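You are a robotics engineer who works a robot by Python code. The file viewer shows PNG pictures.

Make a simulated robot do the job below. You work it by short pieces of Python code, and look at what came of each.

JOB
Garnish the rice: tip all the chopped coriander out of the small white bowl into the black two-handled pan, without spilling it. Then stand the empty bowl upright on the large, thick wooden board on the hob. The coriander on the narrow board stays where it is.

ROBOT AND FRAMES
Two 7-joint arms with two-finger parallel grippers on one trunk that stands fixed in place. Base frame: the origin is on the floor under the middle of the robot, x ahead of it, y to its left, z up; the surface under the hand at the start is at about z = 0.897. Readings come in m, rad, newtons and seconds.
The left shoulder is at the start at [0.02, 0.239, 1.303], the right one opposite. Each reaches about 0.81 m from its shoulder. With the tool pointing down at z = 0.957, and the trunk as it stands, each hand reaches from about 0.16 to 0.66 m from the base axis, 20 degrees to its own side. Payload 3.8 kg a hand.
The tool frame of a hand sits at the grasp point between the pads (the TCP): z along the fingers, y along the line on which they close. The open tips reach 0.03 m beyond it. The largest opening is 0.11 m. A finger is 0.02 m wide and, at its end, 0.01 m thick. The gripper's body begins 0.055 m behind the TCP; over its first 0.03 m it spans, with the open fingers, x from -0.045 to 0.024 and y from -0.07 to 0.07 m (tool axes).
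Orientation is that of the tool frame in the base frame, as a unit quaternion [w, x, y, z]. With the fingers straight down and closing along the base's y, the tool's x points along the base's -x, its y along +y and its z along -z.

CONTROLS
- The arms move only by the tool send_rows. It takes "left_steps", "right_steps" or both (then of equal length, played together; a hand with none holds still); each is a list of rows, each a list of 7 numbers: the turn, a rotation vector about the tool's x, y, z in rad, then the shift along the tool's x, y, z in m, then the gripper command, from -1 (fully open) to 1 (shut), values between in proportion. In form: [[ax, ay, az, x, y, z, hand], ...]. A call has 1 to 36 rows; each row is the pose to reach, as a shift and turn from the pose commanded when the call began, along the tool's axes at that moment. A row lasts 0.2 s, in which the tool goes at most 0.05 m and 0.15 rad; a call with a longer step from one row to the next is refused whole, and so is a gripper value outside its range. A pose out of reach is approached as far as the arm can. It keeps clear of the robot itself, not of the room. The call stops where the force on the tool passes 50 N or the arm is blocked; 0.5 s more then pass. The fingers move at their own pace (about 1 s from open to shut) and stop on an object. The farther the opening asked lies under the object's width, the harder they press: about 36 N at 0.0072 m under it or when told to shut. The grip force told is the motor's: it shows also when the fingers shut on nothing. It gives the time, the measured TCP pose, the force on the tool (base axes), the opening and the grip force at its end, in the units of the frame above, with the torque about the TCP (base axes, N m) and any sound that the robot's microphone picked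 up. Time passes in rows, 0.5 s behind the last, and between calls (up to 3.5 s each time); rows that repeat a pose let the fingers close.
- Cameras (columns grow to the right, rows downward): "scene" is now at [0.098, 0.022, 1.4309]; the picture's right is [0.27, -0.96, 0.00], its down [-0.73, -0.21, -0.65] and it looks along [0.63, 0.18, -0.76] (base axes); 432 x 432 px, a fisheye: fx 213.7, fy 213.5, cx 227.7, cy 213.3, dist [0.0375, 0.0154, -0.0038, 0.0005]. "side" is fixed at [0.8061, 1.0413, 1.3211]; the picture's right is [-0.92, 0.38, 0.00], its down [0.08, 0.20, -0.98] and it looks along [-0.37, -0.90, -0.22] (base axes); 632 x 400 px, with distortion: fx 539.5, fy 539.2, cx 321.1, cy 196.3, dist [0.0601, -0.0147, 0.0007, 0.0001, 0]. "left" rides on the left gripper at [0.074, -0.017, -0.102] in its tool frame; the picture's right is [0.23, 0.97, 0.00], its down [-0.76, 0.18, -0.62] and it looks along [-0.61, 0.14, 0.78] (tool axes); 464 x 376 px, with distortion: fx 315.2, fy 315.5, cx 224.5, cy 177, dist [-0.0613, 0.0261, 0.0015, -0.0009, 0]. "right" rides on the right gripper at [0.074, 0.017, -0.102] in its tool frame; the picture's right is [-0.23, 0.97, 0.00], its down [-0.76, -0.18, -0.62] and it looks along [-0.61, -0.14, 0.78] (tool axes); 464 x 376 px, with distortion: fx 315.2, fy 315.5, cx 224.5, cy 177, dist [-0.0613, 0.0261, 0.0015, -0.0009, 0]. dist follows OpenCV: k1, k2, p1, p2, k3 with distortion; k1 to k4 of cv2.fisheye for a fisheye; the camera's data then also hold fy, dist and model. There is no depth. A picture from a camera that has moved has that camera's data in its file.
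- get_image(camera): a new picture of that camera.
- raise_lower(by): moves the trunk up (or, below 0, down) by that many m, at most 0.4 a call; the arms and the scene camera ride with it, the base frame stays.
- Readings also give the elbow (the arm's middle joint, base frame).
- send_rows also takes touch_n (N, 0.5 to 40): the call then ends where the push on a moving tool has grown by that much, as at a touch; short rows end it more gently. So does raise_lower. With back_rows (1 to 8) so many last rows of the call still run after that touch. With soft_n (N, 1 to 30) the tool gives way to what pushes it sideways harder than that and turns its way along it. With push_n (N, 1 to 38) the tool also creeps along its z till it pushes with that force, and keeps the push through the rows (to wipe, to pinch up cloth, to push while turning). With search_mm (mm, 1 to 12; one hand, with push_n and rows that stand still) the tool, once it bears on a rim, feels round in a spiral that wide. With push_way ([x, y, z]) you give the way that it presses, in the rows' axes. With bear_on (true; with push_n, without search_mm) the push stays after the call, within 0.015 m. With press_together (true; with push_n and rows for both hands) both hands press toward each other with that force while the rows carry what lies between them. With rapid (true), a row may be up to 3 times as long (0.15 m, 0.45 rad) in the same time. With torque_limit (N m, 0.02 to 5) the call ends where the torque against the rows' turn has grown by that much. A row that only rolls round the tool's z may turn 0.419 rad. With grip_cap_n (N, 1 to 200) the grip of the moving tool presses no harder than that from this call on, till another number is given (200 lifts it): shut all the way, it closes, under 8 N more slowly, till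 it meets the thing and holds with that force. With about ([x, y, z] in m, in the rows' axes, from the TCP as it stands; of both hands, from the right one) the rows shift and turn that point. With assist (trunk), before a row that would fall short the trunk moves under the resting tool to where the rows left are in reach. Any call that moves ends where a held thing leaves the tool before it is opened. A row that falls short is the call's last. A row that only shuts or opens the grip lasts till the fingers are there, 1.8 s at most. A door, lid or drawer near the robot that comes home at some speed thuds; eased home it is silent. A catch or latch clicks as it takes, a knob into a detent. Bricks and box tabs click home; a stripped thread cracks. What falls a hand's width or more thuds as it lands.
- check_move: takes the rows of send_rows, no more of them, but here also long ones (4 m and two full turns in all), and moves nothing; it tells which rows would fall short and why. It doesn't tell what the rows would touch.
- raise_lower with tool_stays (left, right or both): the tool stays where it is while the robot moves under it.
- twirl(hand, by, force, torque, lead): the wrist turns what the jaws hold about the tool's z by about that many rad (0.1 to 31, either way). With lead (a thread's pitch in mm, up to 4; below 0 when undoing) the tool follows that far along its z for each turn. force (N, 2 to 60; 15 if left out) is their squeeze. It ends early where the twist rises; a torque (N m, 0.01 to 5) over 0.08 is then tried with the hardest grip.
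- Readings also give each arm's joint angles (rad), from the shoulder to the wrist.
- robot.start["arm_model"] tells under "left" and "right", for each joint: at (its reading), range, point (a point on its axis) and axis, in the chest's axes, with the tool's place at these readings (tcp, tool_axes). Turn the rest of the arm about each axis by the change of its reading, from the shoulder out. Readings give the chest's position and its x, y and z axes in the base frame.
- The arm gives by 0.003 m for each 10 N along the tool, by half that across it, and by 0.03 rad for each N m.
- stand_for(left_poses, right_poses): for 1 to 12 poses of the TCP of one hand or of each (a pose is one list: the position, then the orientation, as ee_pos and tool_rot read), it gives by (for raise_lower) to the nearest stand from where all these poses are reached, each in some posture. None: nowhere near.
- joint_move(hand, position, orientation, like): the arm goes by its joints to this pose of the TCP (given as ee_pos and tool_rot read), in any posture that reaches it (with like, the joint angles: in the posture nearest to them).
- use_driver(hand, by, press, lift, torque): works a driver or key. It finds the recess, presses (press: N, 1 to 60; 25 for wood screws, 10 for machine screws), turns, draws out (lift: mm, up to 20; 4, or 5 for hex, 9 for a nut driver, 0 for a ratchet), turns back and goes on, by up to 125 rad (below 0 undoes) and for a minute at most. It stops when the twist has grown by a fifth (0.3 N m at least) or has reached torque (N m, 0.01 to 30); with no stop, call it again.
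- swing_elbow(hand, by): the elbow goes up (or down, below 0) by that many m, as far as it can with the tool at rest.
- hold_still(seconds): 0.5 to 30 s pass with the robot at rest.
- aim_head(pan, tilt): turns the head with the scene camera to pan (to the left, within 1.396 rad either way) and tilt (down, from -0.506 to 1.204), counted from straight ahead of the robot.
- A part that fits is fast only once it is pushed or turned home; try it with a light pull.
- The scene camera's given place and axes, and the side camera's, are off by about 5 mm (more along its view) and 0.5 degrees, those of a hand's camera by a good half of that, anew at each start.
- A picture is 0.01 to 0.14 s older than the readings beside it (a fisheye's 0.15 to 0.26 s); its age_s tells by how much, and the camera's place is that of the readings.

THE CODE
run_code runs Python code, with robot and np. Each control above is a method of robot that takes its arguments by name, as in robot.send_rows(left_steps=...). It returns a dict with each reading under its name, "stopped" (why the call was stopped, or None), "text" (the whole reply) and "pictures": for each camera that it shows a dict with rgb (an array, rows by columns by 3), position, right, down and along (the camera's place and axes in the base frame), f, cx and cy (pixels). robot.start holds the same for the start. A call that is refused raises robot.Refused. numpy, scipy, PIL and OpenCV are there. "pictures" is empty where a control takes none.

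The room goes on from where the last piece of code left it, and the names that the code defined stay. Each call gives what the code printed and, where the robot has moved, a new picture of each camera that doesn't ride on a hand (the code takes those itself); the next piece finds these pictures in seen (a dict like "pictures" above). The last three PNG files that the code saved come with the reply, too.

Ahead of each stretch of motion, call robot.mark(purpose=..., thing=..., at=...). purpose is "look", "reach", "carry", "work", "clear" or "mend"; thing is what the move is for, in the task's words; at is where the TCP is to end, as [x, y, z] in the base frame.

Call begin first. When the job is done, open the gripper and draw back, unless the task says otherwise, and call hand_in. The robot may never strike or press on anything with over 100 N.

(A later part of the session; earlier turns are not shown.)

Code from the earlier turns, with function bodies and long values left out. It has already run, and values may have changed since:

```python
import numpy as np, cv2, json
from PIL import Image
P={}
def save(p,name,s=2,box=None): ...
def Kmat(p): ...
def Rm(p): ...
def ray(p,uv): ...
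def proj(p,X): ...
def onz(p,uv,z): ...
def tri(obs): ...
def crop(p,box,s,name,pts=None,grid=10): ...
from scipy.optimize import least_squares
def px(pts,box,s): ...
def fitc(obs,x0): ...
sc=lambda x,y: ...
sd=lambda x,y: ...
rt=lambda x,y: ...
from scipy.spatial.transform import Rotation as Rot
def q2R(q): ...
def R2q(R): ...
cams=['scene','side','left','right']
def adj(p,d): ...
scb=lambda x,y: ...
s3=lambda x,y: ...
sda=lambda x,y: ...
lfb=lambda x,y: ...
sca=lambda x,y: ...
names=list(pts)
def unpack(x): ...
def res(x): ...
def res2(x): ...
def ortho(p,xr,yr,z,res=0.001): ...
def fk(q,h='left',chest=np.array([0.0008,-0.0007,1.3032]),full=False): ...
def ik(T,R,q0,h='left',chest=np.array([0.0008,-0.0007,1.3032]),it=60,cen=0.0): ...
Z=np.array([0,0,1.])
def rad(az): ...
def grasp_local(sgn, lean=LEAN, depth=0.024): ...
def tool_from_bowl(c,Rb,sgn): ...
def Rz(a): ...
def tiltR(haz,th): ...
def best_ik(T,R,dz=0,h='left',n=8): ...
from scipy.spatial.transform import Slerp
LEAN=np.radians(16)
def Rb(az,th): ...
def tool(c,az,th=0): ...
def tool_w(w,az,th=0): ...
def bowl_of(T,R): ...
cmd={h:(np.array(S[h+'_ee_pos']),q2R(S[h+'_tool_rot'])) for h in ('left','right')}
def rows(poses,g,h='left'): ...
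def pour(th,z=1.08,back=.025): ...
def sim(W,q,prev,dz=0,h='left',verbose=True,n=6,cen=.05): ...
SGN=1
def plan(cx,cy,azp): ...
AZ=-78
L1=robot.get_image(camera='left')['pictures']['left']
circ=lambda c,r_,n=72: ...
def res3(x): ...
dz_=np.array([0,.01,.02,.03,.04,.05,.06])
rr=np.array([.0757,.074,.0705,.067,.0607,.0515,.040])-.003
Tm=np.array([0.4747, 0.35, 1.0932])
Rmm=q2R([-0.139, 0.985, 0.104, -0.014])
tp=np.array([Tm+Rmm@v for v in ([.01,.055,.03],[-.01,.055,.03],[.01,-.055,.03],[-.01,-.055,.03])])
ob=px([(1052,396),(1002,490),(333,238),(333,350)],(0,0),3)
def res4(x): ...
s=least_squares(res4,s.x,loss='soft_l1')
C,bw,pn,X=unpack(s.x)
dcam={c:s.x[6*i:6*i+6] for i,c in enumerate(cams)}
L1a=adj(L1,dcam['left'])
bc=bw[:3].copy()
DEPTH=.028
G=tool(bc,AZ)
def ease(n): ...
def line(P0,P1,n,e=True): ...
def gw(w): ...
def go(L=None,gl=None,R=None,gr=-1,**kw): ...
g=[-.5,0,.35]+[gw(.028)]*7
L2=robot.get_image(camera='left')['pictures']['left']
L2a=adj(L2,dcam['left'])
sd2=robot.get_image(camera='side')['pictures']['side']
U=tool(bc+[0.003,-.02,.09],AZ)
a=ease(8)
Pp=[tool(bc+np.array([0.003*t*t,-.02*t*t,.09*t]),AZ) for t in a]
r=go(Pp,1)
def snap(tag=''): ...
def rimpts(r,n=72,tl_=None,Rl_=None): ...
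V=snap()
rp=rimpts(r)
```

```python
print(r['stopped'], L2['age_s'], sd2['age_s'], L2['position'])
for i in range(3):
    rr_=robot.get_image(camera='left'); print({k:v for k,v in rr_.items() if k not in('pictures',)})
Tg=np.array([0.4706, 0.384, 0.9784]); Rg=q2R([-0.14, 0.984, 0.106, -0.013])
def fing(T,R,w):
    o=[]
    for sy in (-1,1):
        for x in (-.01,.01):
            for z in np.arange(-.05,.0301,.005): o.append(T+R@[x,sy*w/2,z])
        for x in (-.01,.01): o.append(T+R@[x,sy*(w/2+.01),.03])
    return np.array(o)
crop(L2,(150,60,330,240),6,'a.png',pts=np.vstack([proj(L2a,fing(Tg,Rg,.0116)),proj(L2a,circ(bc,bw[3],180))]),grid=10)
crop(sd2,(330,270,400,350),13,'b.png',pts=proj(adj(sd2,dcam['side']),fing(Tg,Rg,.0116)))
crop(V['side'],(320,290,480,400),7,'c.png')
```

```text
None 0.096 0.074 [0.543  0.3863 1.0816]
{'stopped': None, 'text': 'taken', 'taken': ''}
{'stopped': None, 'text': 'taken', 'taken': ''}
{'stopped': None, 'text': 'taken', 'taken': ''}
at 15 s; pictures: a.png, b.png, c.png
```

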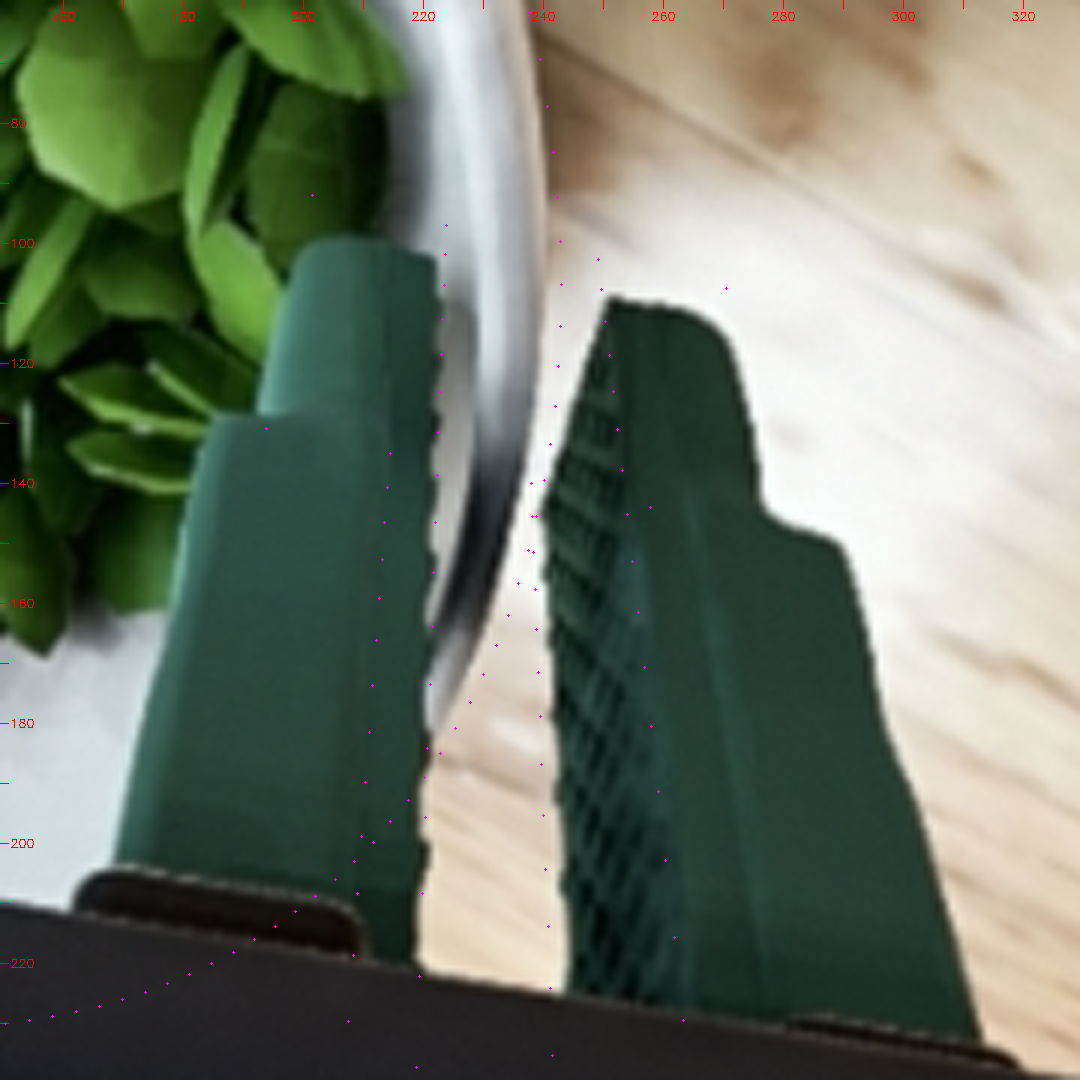

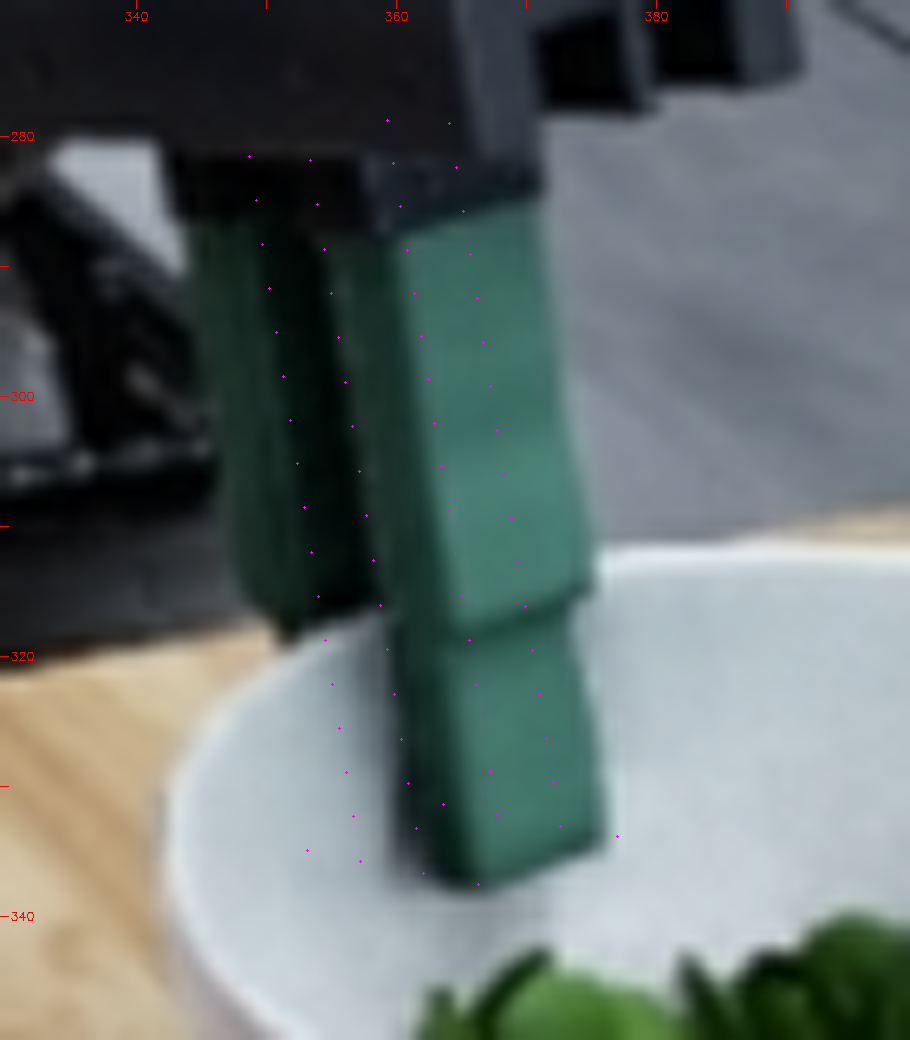

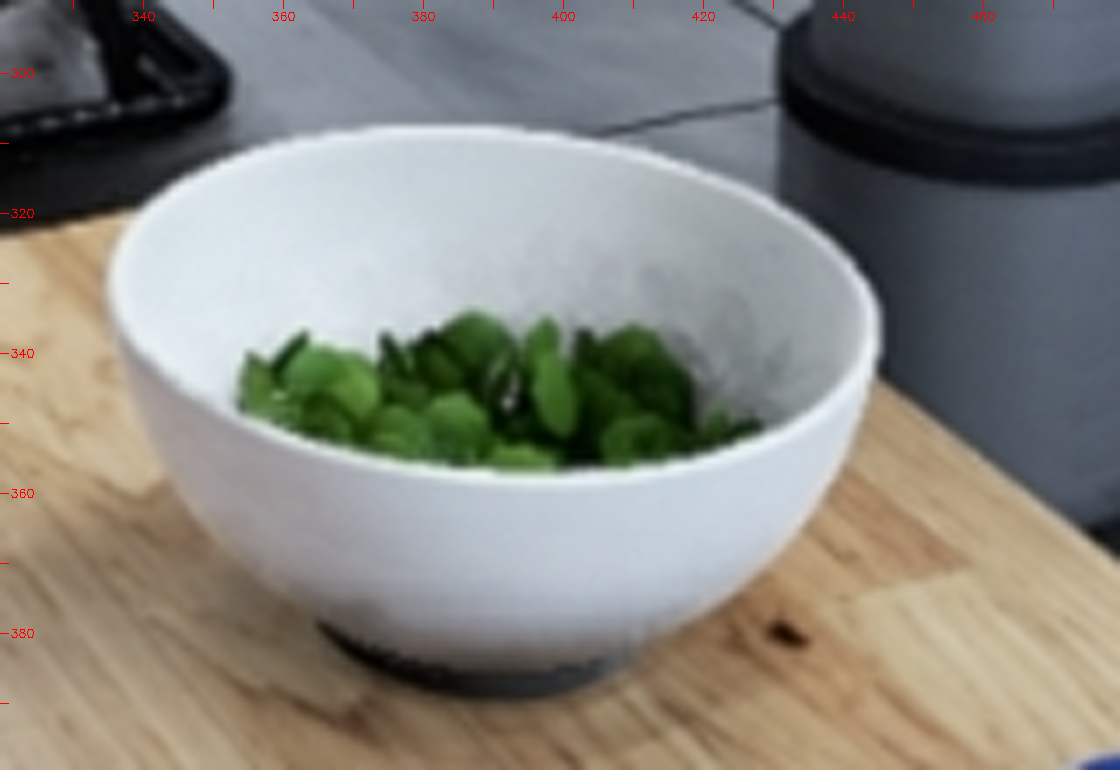

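```python
V3=V; V=snap()
rim2={'side':px([(107,290),(150,200),(250,148),(430,124),(600,138),(750,192),(840,255),(880,330),(845,405),(730,463),(560,487),(380,472),(230,428),(140,365)],(320,290),7),
'left':px([(105,10),(112,80),(135,150),(170,205),(220,252),(280,287),(345,300),(390,297),(505,205),(525,150),(534,90),(528,20)],(0,0),2)}
def fitc2(Vv,obs,x0,fixz=None):
    def res(x):
        out=[]
        for c,uv in obs.items():
            X_=onz(Vv[c],uv,x[2] if fixz is None else fixz); out+=list(np.hypot(X_[:,0]-x[0],X_[:,1]-x[1])-x[3])
        return np.array(out)
    s=least_squares(res,x0); return s.x.round(4),np.std(s.fun).round(4)
print(fitc2(V3,rim2,[.45,.45,.976,.075]))
for c in rim2: print(c,fitc2(V3,{c:rim2[c]},[.45,.45,.976,.075],bc[2]))
b2=fitc2(V3,rim2,[.45,.45,.976,.075])[0]
def wallhit(p,uv,c):
    for d in np.arange(.001,.065,.0005):
        Y=onz(p,uv,c[2]-d)[0]-c[:3]
        if np.hypot(*Y[:2])>np.interp(d,dz_,rr): break
    return round(d,4),np.degrees(np.arctan2(Y[1],Y[0])).round(1)
print('speck',wallhit(L1a,px([(372,317)],(0,0),3),bc),wallhit(V3['left'],px([(272,260)],(0,0),2),b2))
crop(V['left'],(40,0,290,170),5,'a.png',pts=proj(V['left'],circ(b2[:3],b2[3])))
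crop(L1a,(30,0,260,140),5,'b.png')
crop(L2a,(0,0,260,200),5,'c.png')
```

```text
(array([0.457 , 0.4415, 0.9764, 0.0761]), np.float64(0.0011))
side (array([0.4578, 0.4411, 2.1424, 0.076 ]), np.float64(0.0008))
left (array([0.4552, 0.4412, 0.9783, 0.0757]), np.float64(0.0008))
speck (np.float64(0.007), np.float64(-175.5)) (np.float64(0.0065), np.float64(-175.8))
at 18 s; pictures: a.png, b.png, c.png
```

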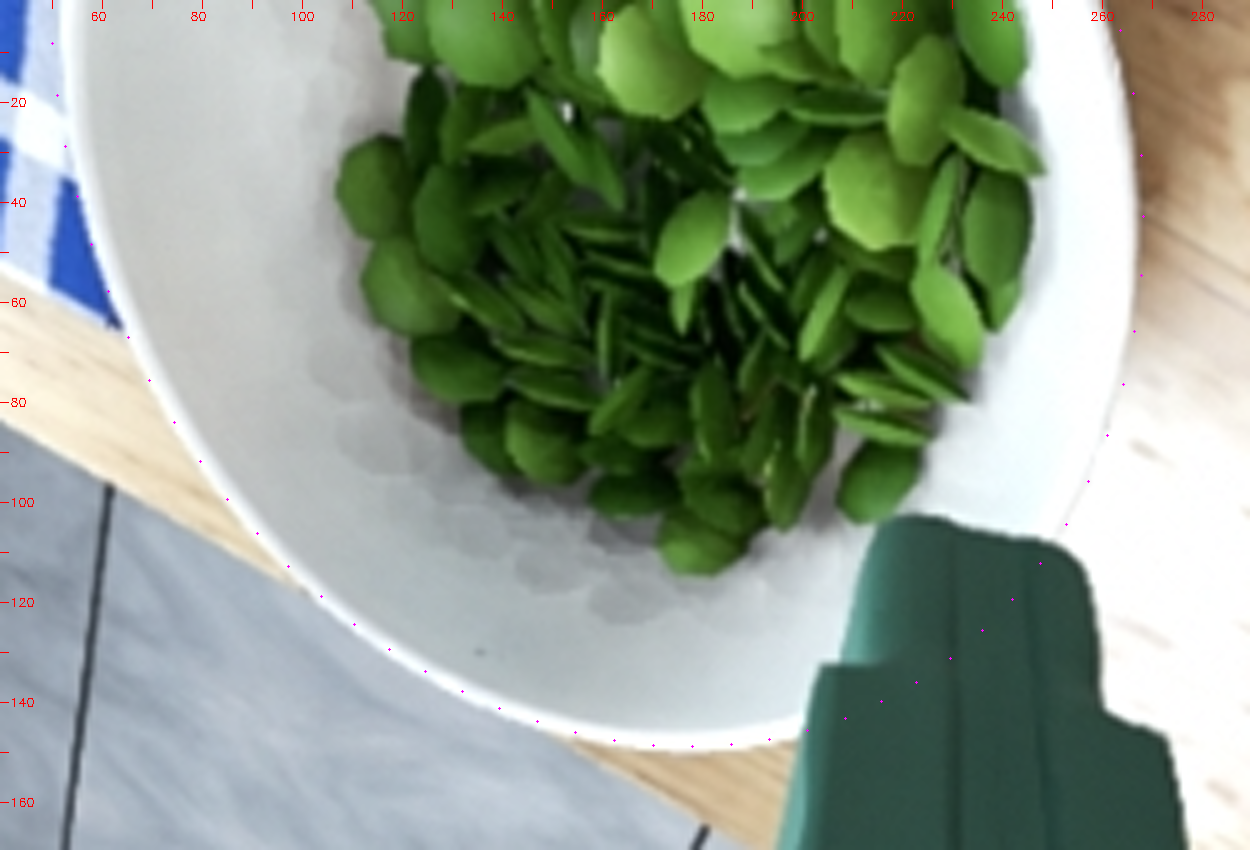

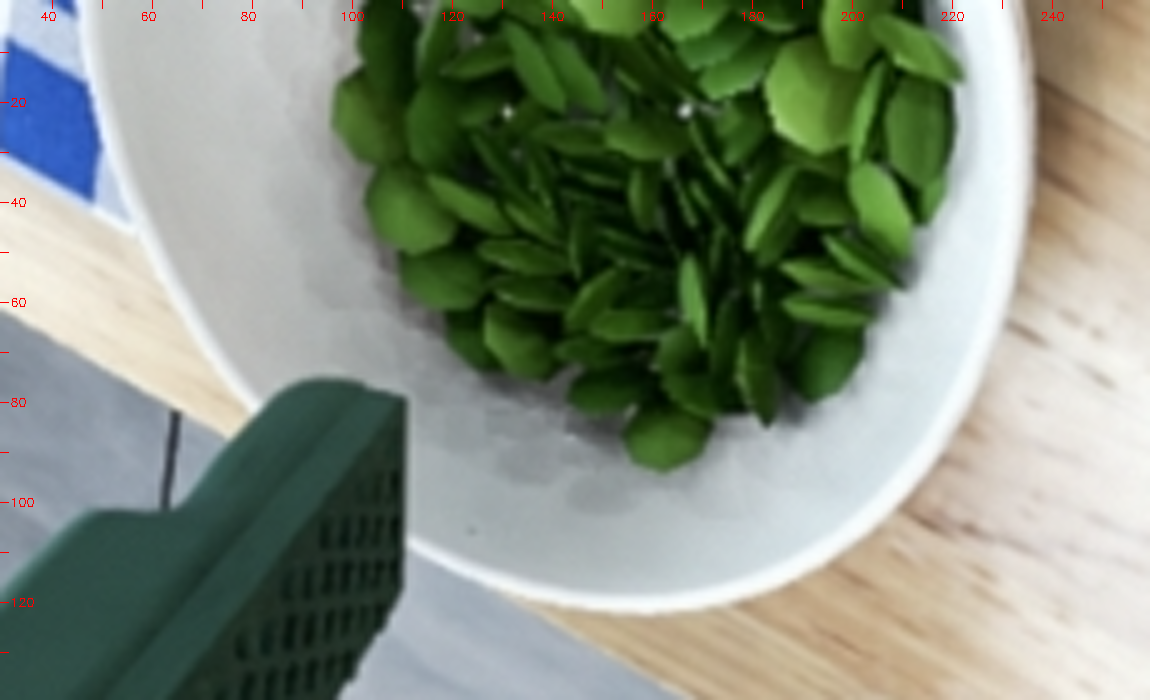

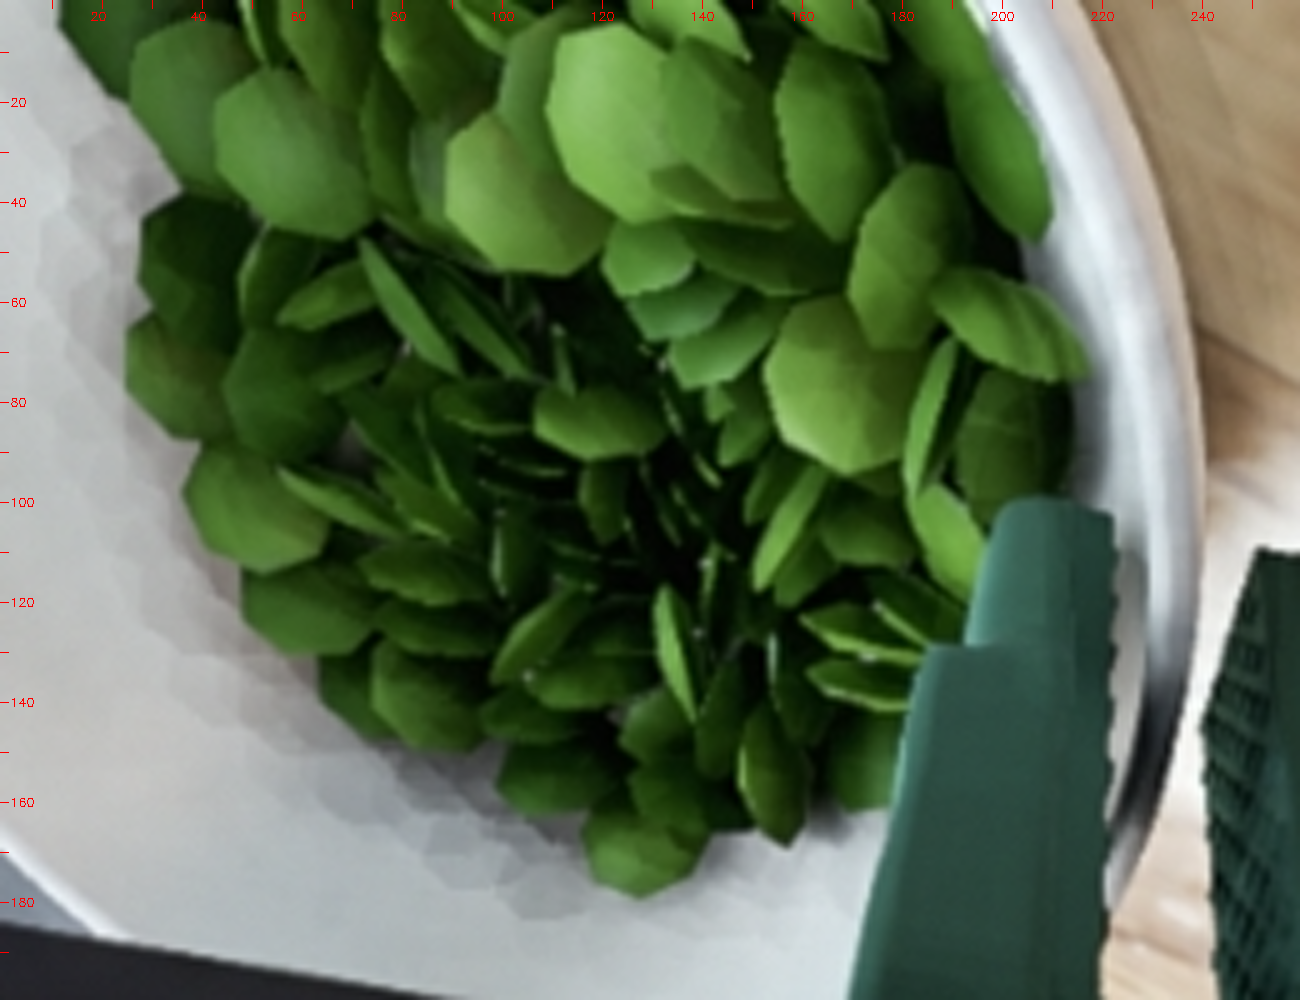

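```python
b2=np.array([.4562,.4413,.9764]); 
def shifted(p,d): q=dict(p); q['position']=p['position']+d; return q
Va=shifted(V['left'],bc-b2)
pL1=lambda x,y:px([(x,y)],(30,0),5)[0]; pL2=lambda x,y:px([(x,y)],(0,0),5)[0]; pV=lambda x,y:px([(x,y)],(40,0),5)[0]
for n,o in {'pointed':[(L1a,pL1(963,80)),(L2a,pL2(1088,378)),(Va,pV(1045,172))],
 'big':[(L1a,pL1(815,102)),(L2a,pL2(848,385)),(Va,pV(878,190))],
 'dark':[(L1a,pL1(920,130)),(L2a,pL2(1015,450)),(Va,pV(997,230))],
 'light top':[(L1a,pL1(865,163)),(L2a,pL2(925,485)),(Va,pV(928,260))],
 'edge1':[(L1a,pL1(782,263)),(L2a,pL2(802,620)),(Va,pV(837,377))],
 'edge2':[(L1a,pL1(783,303)),(L2a,pL2(806,665)),(Va,pV(833,413))],
 'edge3':[(L1a,pL1(826,236)),(L2a,pL2(850,588)),(Va,pV(877,343))],
 'near':[(L1a,pL1(666,437)),(L2a,pL2(640,850)),(Va,pV(701,541))],
 'near2':[(L1a,pL1(768,424)),(L2a,pL2(788,845)),(Va,pV(785,528))],
 'left':[(L1a,pL1(408,208)),(L2a,pL2(258,505)),(Va,pV(405,285))]}.items():
    Xl,e=tri(o); d=Xl-bc; print(n,'r',np.hypot(*d[:2]).round(4),'az',np.degrees(np.arctan2(d[1],d[0])).round(),'depth',(-d[2]).round(4),e)
```

```text
pointed r 0.0582 az -59.0 depth 0.0262 [array([ 0. , -1.2]), array([1.1, 0.1]), array([-0.8,  1.2])]
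big r 0.0331 az -62.0 depth 0.0306 [array([ 0.1, -1.4]), array([1.2, 0.7]), array([-1.,  1.])]
dark r 0.0515 az -66.0 depth 0.0258 [array([ 0.1, -0.9]), array([1.5, 0.8]), array([-1.1,  0.4])]
light top r 0.0415 az -75.0 depth 0.0298 [array([-0.3, -1. ]), array([1.6, 0.6]), array([-0.7,  0.6])]
edge1 r 0.0356 az -107.0 depth 0.0298 [array([ 0. , -0.1]), array([1.9, 1.7]), array([-1.3, -1.1])]
edge2 r 0.0395 az -117.0 depth 0.0338 [array([-0.2, -0.5]), array([2.1, 1.5]), array([-1.2, -0.6])]
edge3 r 0.0386 az -93.0 depth 0.0274 [array([-1.3, -0.8]), array([3.1, 1.6]), array([-0.6, -0.3])]
near r 0.0526 az -149.0 depth 0.0248 [array([-0.1, -1.3]), array([1.2, 0.3]), array([-0.7,  1.1])]
near2 r 0.0546 az -133.0 depth 0.0296 [array([-2.1, -0.7]), array([-0.6, -1.3]), array([2.6, 1.7])]
left r 0.0504 az 138.0 depth 0.0344 [array([-1. , -1.2]), array([-0.6, -1.5]), array([1.4, 2.4])]
at 18 s; pictures: none, as the robot has not moved
```

```python
lv={'pointed':[(L1a,pL1(918,50)),(L2a,pL2(1010,325))],
 'big':[(L1a,pL1(815,102)),(L2a,pL2(848,385))],
 'dark':[(L1a,pL1(920,130)),(L2a,pL2(1015,450))],
 'light':[(L1a,pL1(880,208)),(L2a,pL2(938,540))],
 'edge1':[(L1a,pL1(830,275)),(L2a,pL2(865,640))],
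 'near':[(L1a,pL1(666,437)),(L2a,pL2(640,850))],
 'near2':[(L1a,pL1(756,380)),(L2a,pL2(775,775))],
 'near3':[(L1a,pL1(826,365)),(L2a,pL2(885,765))]}
box=(345,320,450,370); s_=12
im=cv2.resize(P['side']['rgb'][box[1]:box[3],box[0]:box[2]],None,fx=s_,fy=s_,interpolation=cv2.INTER_CUBIC).copy()
im=np.clip((im/255.)**.7*255,0,255).astype(np.uint8)
for n,o in lv.items():
    pp=[onz(o[0][0],o[0][1],bc[2]-d)[0] for d in (.025,.03,.035,.04,.045)]
    print(n,[np.hypot(*(p-bc)[:2]).round(3) for p in pp])
    uv=(proj(C['side'],pp)-box[:2]+.5)*s_
    for u,v in uv: cv2.circle(im,(int(u),int(v)),2,(255,0,255),-1)
    cv2.putText(im,n,(int(uv[0,0])-20,int(uv[0,1])-8),0,.45,(255,0,0),1)
Image.fromarray(im).save('a.png')
```

```text
pointed [np.float64(0.052), np.float64(0.051), np.float64(0.049), np.float64(0.047), np.float64(0.045)]
big [np.float64(0.035), np.float64(0.033), np.float64(0.031), np.float64(0.029), np.float64(0.027)]
dark [np.float64(0.052), np.float64(0.05), np.float64(0.049), np.float64(0.047), np.float64(0.045)]
light [np.float64(0.047), np.float64(0.046), np.float64(0.044), np.float64(0.043), np.float64(0.042)]
edge1 [np.float64(0.044), np.float64(0.043), np.float64(0.042), np.float64(0.041), np.float64(0.041)]
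near [np.float64(0.054), np.float64(0.056), np.float64(0.057), np.float64(0.059), np.float64(0.061)]
near2 [np.float64(0.048), np.float64(0.048), np.float64(0.049), np.float64(0.05), np.float64(0.051)]
near3 [np.float64(0.052), np.float64(0.052), np.float64(0.052), np.float64(0.052), np.float64(0.052)]
at 18 s; pictures: a.png
```

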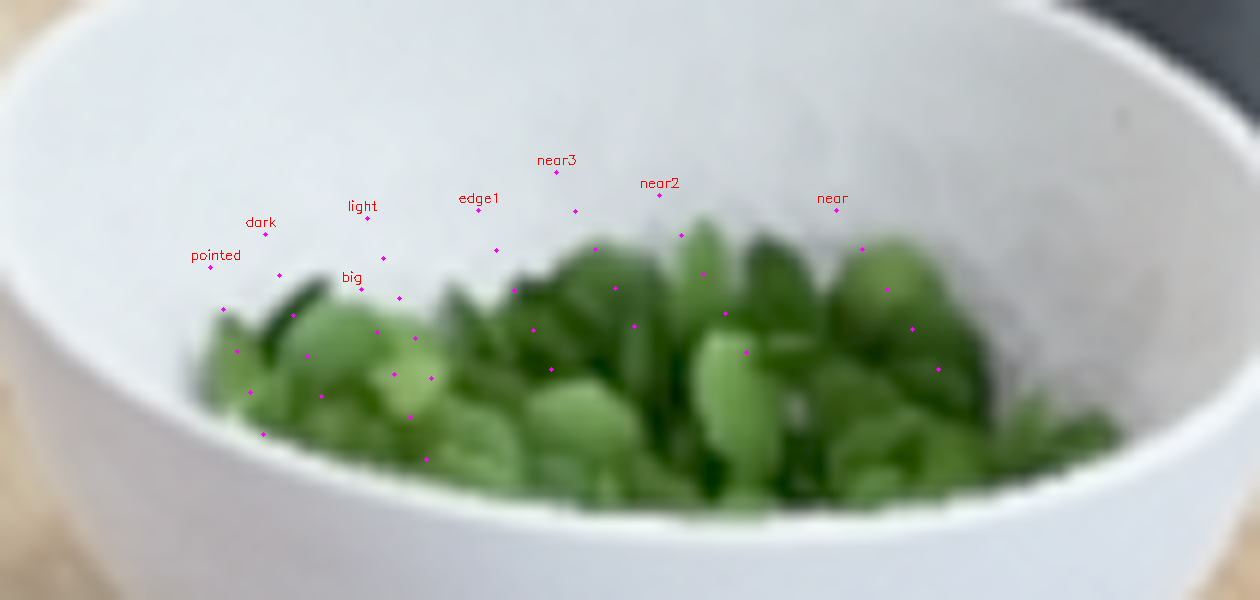

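```python
bc0=bc.copy(); bc=b2.copy()
def grasp_local2(lean,depth,r0):
    g=np.array([1.,0,0]); z=-np.cos(lean)*Z-np.sin(lean)*g; y=(np.cos(lean)*g-np.sin(lean)*Z); x=np.cross(y,z)
    return g*r0+z*(depth-.03),np.stack([x,y,z],1)
AZ=-84; H=rad(AZ+180)
LEAN=np.radians(22); DEPTH=.039; tl,Rl=grasp_local2(LEAN,DEPTH,.0768); G=tool(bc,AZ)
Pre=(G[0]-.06*G[1][:,2],G[1])
print(cmd['left'][0],Pre[0],G[0])
def bez(P0,P1,P2,n):
    sl=Slerp([0,1],Rot.from_matrix([P0[1],P2[1]]))
    return [((1-a)**2*P0[0]+2*a*(1-a)*P1[0]+a*a*P2[0],sl(min(1,a*1.8)).as_matrix()) for a in ease(n)]
Pp=bez(cmd['left'],Pre,G,11)
robot.mark(purpose='mend',thing='small white bowl',at=[float(v) for v in G[0]])
r=go(Pp+[G,G,G],[gw(.026)]*11+[1,1,1]); print(G[0],np.round(R2q(G[1]),3))
V4=snap(); rp=circ(bc,bw[3])
crop(V4['left'],(0,0,340,260),4,'a.png',pts=proj(V4['left'],rp),grid=20)
crop(V4['side'],(300,240,480,400),6,'b.png',pts=proj(V4['side'],rp))
```

```text
[0.47310025 0.36282209 1.068244  ] [0.4662248  0.34592044 1.02368638] [0.46387537 0.36827371 0.96805535]
time_s: 21.9
left_ee_pos: [0.4641, 0.3673, 0.9667]
left_tool_rot: [-0.188, 0.981, 0.052, -0.011]
left_contact_force: [-0.9, 0.3, 0.0]
left_mean force: [-0.15, -0.17, 0.34]
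left_ft_torque: [-0.14, 0.05, 0.03]
left_grip_width: 0.0124
left_finger_force: 36.4
left_joint angles: [1.504, 0.826, -1.981, 1.555, -1.859, 1.41, 0.93]
left_elbow: [0.2557, 0.4571, 1.2764]
right_ee_pos: [0.4775, -0.049, 1.3049]
right_tool_rot: [0.001, -0.001, 1.0, -0.001]
right_contact_force: [0.6, 0.3, -1.4]
right_mean force: [-0.12, -0.17, -0.34]
right_ft_torque: [-0.01, -0.02, 0.01]
right_grip_width: 0.1101
right_finger_force: 0.1
right_joint angles: [1.822, 0.239, -1.339, 1.299, -1.403, 1.911, -2.025]
right_elbow: [0.3267, -0.2882, 1.3903]
left joints allow a turn about the tool's z of: [3.84, -2.094]
trunk travel left (down, up): [-0.4, 0.17]
chest position: [0.0006, 0.0004, 1.3046]
chest axes: [[1.0, 0.0, 0.0], [0.0, 1.0, -0.0001], [0.0, 0.0001, 1.0]]
head pan, tilt: [0.278, 0.857]
[0.46387537 0.36827371 0.96805535] [-0.191  0.98   0.051 -0.01 ]
at 22 s; pictures: scene, side, a.png, b.png
```

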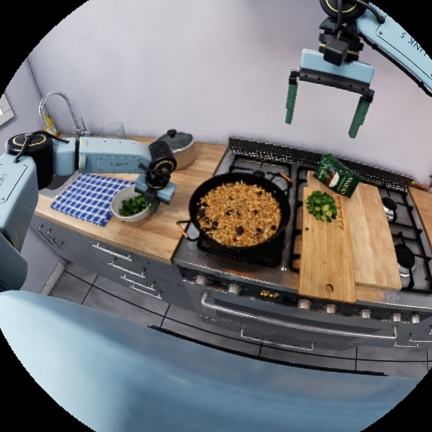

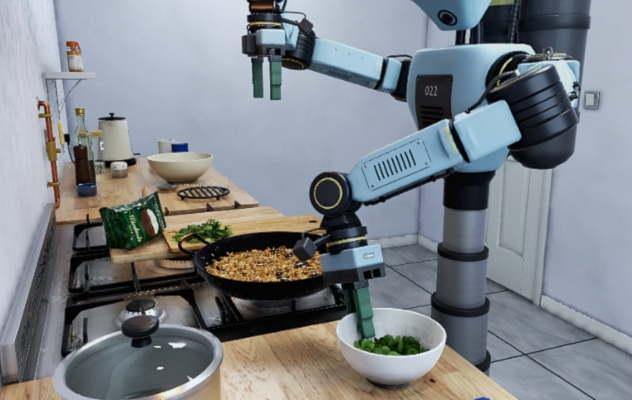

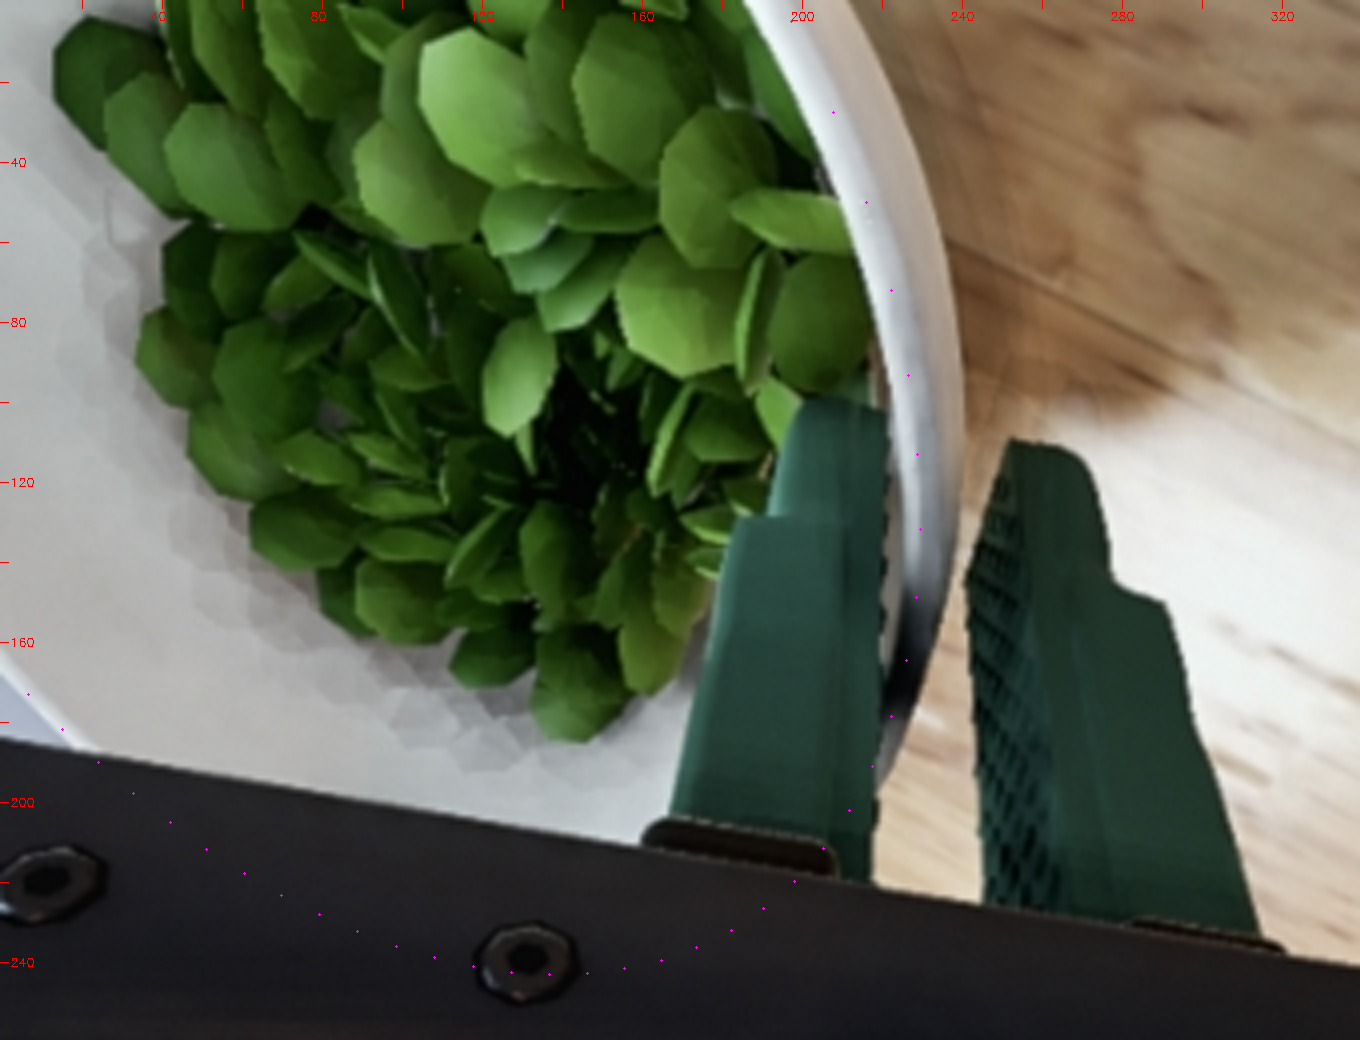

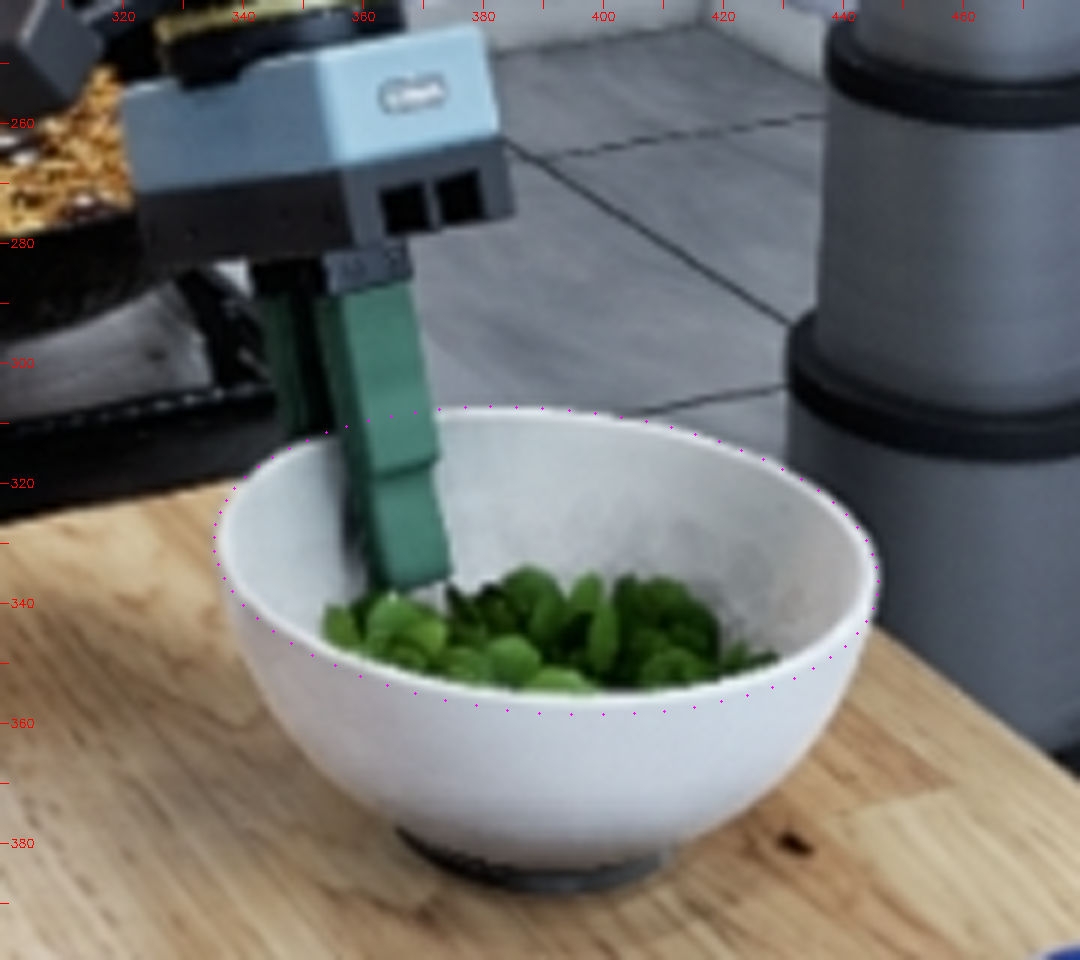

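```python
Pp=[(G[0]+Z*.015*t,G[1]) for t in ease(4)]
robot.mark(purpose='carry',thing='small white bowl',at=[float(v) for v in Pp[-1][0]])
r=go(Pp+[Pp[-1]],1)
V5=snap(); rp=rimpts(r)
crop(V5['left'],(0,0,340,260),4,'a.png',pts=proj(V5['left'],rp),grid=20)
crop(V5['side'],(300,240,480,400),6,'b.png',pts=proj(V5['side'],rp))
```

```text
time_s: 24.0
left_ee_pos: [0.4627, 0.3678, 0.9836]
left_tool_rot: [-0.191, 0.98, 0.052, -0.011]
left_contact_force: [-0.5, -0.1, -3.8]
left_ft_torque: [-0.24, -0.03, -0.01]
left_grip_width: 0.0124
left_finger_force: 36.4
left_joint angles: [1.534, 0.843, -1.972, 1.588, -1.852, 1.445, 0.932]
left_elbow: [0.2529, 0.4598, 1.2857]
right_ee_pos: [0.4777, -0.0489, 1.3048]
right_tool_rot: [0.001, -0.001, 1.0, -0.001]
right_contact_force: [0.0, -0.4, 0.2]
right_ft_torque: [0.05, -0.04, -0.01]
right_grip_width: 0.1101
right_finger_force: 0.0
right_joint angles: [1.822, 0.239, -1.339, 1.299, -1.403, 1.911, -2.025]
right_elbow: [0.3267, -0.2882, 1.3903]
left joints allow a turn about the tool's z of: [3.84, -2.094]
trunk travel left (down, up): [-0.4, 0.17]
chest position: [0.0008, 0.0004, 1.3046]
chest axes: [[1.0, 0.0, -0.0002], [0.0, 1.0, -0.0001], [0.0002, 0.0001, 1.0]]
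head pan, tilt: [0.278, 0.857]
at 24 s; pictures: scene, side, a.png, b.png
```

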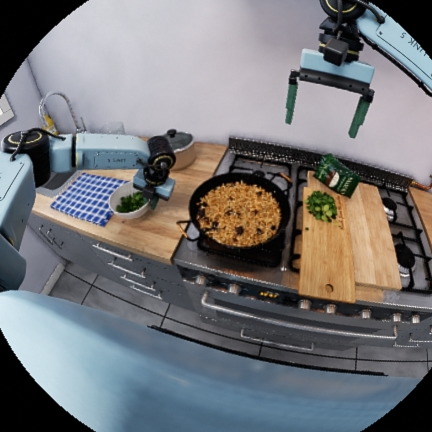

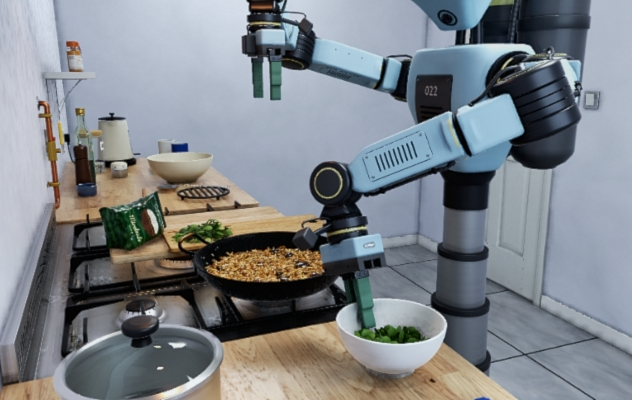

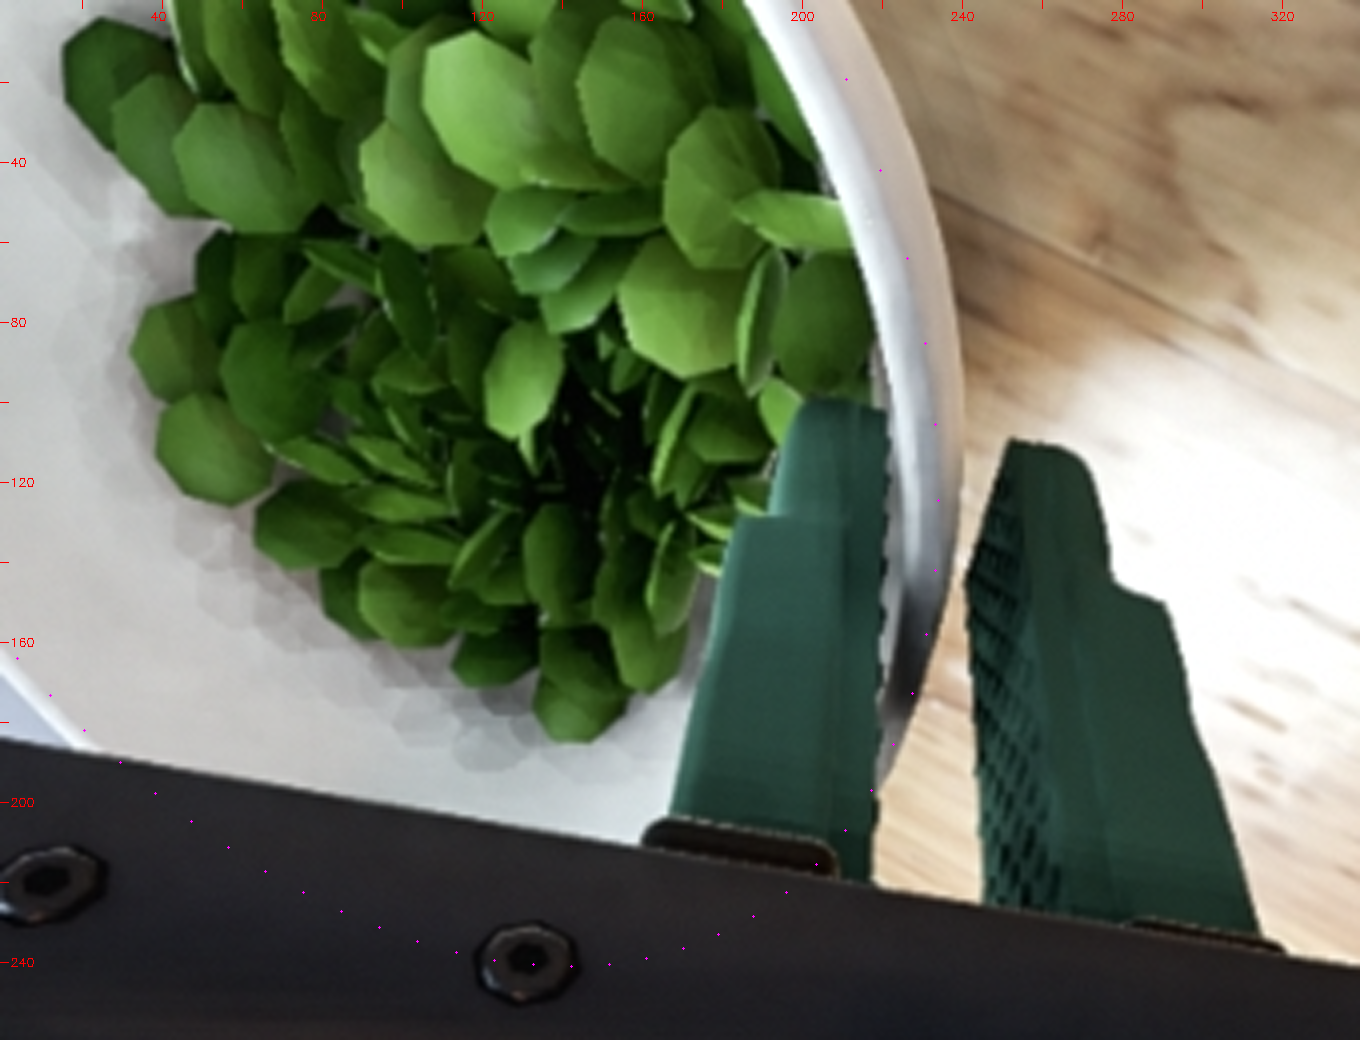

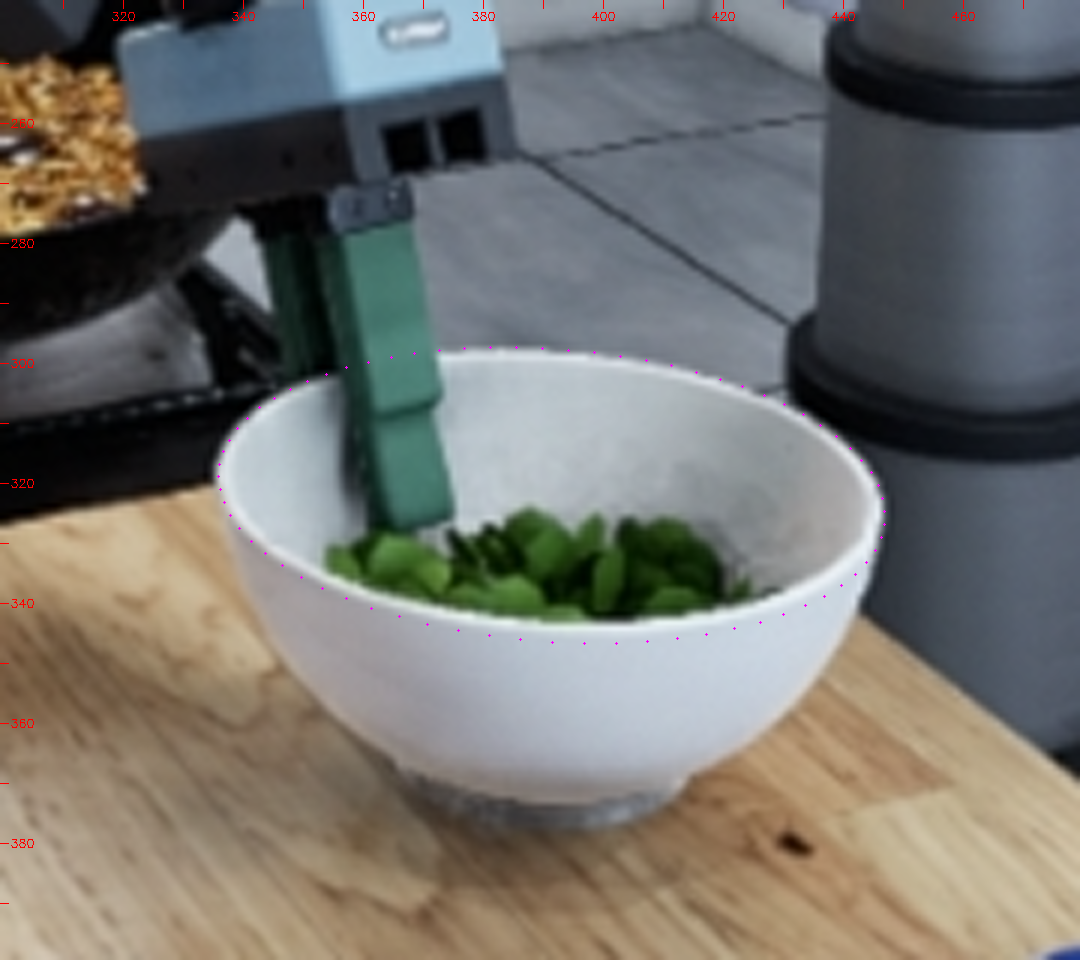

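```python
from scipy.interpolate import CubicSpline, PchipInterpolator
# bowl's pose in the hand from the rim in the side and hand pictures
ob5={'side':px([(216,465),(260,405),(330,376),(520,349),(680,372),(800,415),(865,465),(885,510),(850,570),(740,618),(580,633),(420,605),(300,560),(235,510)],(300,240),6),
'left':px([(3,658),(75,745),(880,780),(915,715),(950,585)],(0,0),4)}
Tm=np.array(r['left_ee_pos']); Rmm=q2R(r['left_tool_rot']); c0,B0=bowl_of(Tm,Rmm)
def resb(x):
    B=B0@Rot.from_rotvec([x[3],x[4],0]).as_matrix(); c=c0+x[:3]; o=list(x[:3]*.2)
    for k,uv in ob5.items():
        d=ray(V5[k],uv); p=V5[k]['position']; t=((c-p)@B[:,2])/(d@B[:,2]); o+=list(np.linalg.norm(p+d*t[:,None]-c,axis=1)-bw[3])
    return np.array(o)
sb=least_squares(resb,np.zeros(5)); print(sb.x[:3].round(4),np.degrees(sb.x[3:]).round(2),np.std(sb.fun))
B=B0@Rot.from_rotvec([sb.x[3],sb.x[4],0]).as_matrix(); c=c0+sb.x[:3]
if np.abs(sb.x[3:]).max()<.07: tl=B.T@(Tm-c); Rl=B.T@Rmm
cs,Bs=bowl_of(*cmd['left']); print(cs,tl)
def path(keys,n,start=None):
    # keys: time, x, y, z of the rim centre, heading of the grasp, tilt
    k=np.array(keys,float); f=CubicSpline(k[:,0],k[:,1:],bc_type='clamped'); v=f(np.linspace(k[0,0],k[-1,0],n+1)[1:])
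    out=[tool(a[:3],a[3],a[4]) for a in v]
    if start is not None:
        dR=Rot.from_matrix(start[1]@tool(k[0,1:4],k[0,4],k[0,5])[1].T).as_rotvec(); dT=start[0]-tool(k[0,1:4],k[0,4],k[0,5])[0]
        w=1-np.r_[ease(6),np.ones(n-6)]
        out=[(T+dT*a,Rot.from_rotvec(dR*a).as_matrix()@R) for (T,R),a in zip(out,w)]
    return out,v
def steps(Pp,h='left'):
    q=[cmd[h]]+Pp
    return max(np.linalg.norm(a[0]-b[0]) for a,b in zip(q,q[1:])),max(Rot.from_matrix(a[1].T@b[1]).magnitude() for a,b in zip(q,q[1:]))
AZP=-80
Pp,v=path([[0,*cs,AZ,0],[1.2,.459,.42,1.075,AZ,0],[2.4,.485,.28,1.112,-82,4],[3.6,.513,.115,1.105,AZP,22],[4.8,.523,.06,1.095,AZP,40]],24,cmd['left'])
print(v[::2].round(3),steps(Pp))
RR=(np.array([.36,-.53,1.25]),Rz(-30)@cmd['right'][1]); Pr=line(cmd['right'],RR,17)+[RR]*7; print(steps(Pr,'right'))
ck=robot.check_move(left_steps=rows(Pp,1),right_steps=rows(Pr,-1,'right'))['text']; print(ck)
if ck.startswith('every row'):
    robot.mark(purpose='carry',thing='small white bowl of coriander, to the pan',at=[float(a) for a in Pp[-1][0]])
    r=go(Pp,1,Pr,-1)
    V6=snap(); rp=rimpts(r)
    crop(V6['left'],(0,0,464,376),2,'a.png',pts=proj(V6['left'],rp),grid=20)
    crop(V6['side'],(150,100,420,330),4,'b.png',pts=proj(V6['side'],rp))
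```

```text
[-0.0003 -0.      0.0012] [0.93 1.19] 0.001106895756726589
[0.4558559  0.44128004 0.99263613] [ 0.07362806  0.00020177 -0.00805584]
[[ 4.5600e-01  4.4100e-01  9.9700e-01 -8.4020e+01 -1.0000e-02]
 [ 4.5600e-01  4.4000e-01  1.0230e+00 -8.4107e+01 -5.4000e-02]
 [ 4.5700e-01  4.3000e-01  1.0590e+00 -8.4099e+01 -5.0000e-02]
 [ 4.6200e-01  4.0500e-01  1.0880e+00 -8.3812e+01  1.0800e-01]
 [ 4.7000e-01  3.6300e-01  1.1040e+00 -8.3214e+01  7.6800e-01]
 [ 4.8000e-01  3.0900e-01  1.1110e+00 -8.2426e+01  2.5230e+00]
 [ 4.9000e-01  2.5000e-01  1.1120e+00 -8.1574e+01  5.9580e+00]
 [ 5.0000e-01  1.9000e-01  1.1110e+00 -8.0786e+01  1.1232e+01]
 [ 5.0900e-01  1.3700e-01  1.1070e+00 -8.0188e+01  1.8077e+01]
 [ 5.1600e-01  9.7000e-02  1.1030e+00 -7.9901e+01  2.6161e+01]
 [ 5.2100e-01  7.2000e-02  1.0980e+00 -7.9893e+01  3.4054e+01]
 [ 5.2300e-01  6.1000e-02  1.0950e+00 -7.9980e+01  3.9232e+01]] (np.float64(0.030903493635509885), 0.07263879383355508)
(np.float64(0.043904099216409774), 0.046146604891932404)
every row is in reach
time_s: 30.4
left_ee_pos: [0.5329, -0.0009, 1.1364]
left_tool_rot: [0.165, 0.983, 0.083, 0.008]
left_contact_force: [0.1, 0.4, -3.7]
left_ft_torque: [-0.14, -0.06, -0.01]
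left_grip_width: 0.0124
left_finger_force: 35.9
left_joint angles: [1.564, 0.265, -1.517, 1.264, -1.449, 1.318, 1.15]
left_elbow: [0.3394, 0.2984, 1.3023]
right_ee_pos: [0.3574, -0.5299, 1.2488]
right_tool_rot: [-0.001, 0.261, 0.965, 0.0]
right_contact_force: [-0.8, 0.0, -0.1]
right_ft_torque: [-0.01, 0.02, 0.01]
right_grip_width: 0.1101
right_finger_force: 0.1
right_joint angles: [1.902, 1.457, -1.518, 1.641, -1.501, 1.95, -2.417]
right_elbow: [0.081, -0.5567, 1.3269]
left joints allow a turn about the tool's z of: [4.014, -1.92]
right joints allow a turn about the tool's z of: [5.411, -0.524]
trunk travel left (down, up): [-0.4, 0.17]
chest position: [-0.0004, -0.0002, 1.304]
chest axes: [[1.0, 0.0, -0.0002], [0.0, 1.0, -0.0002], [0.0002, 0.0002, 1.0]]
head pan, tilt: [0.278, 0.857]
at 31 s; pictures: scene, side, a.png, b.png
```

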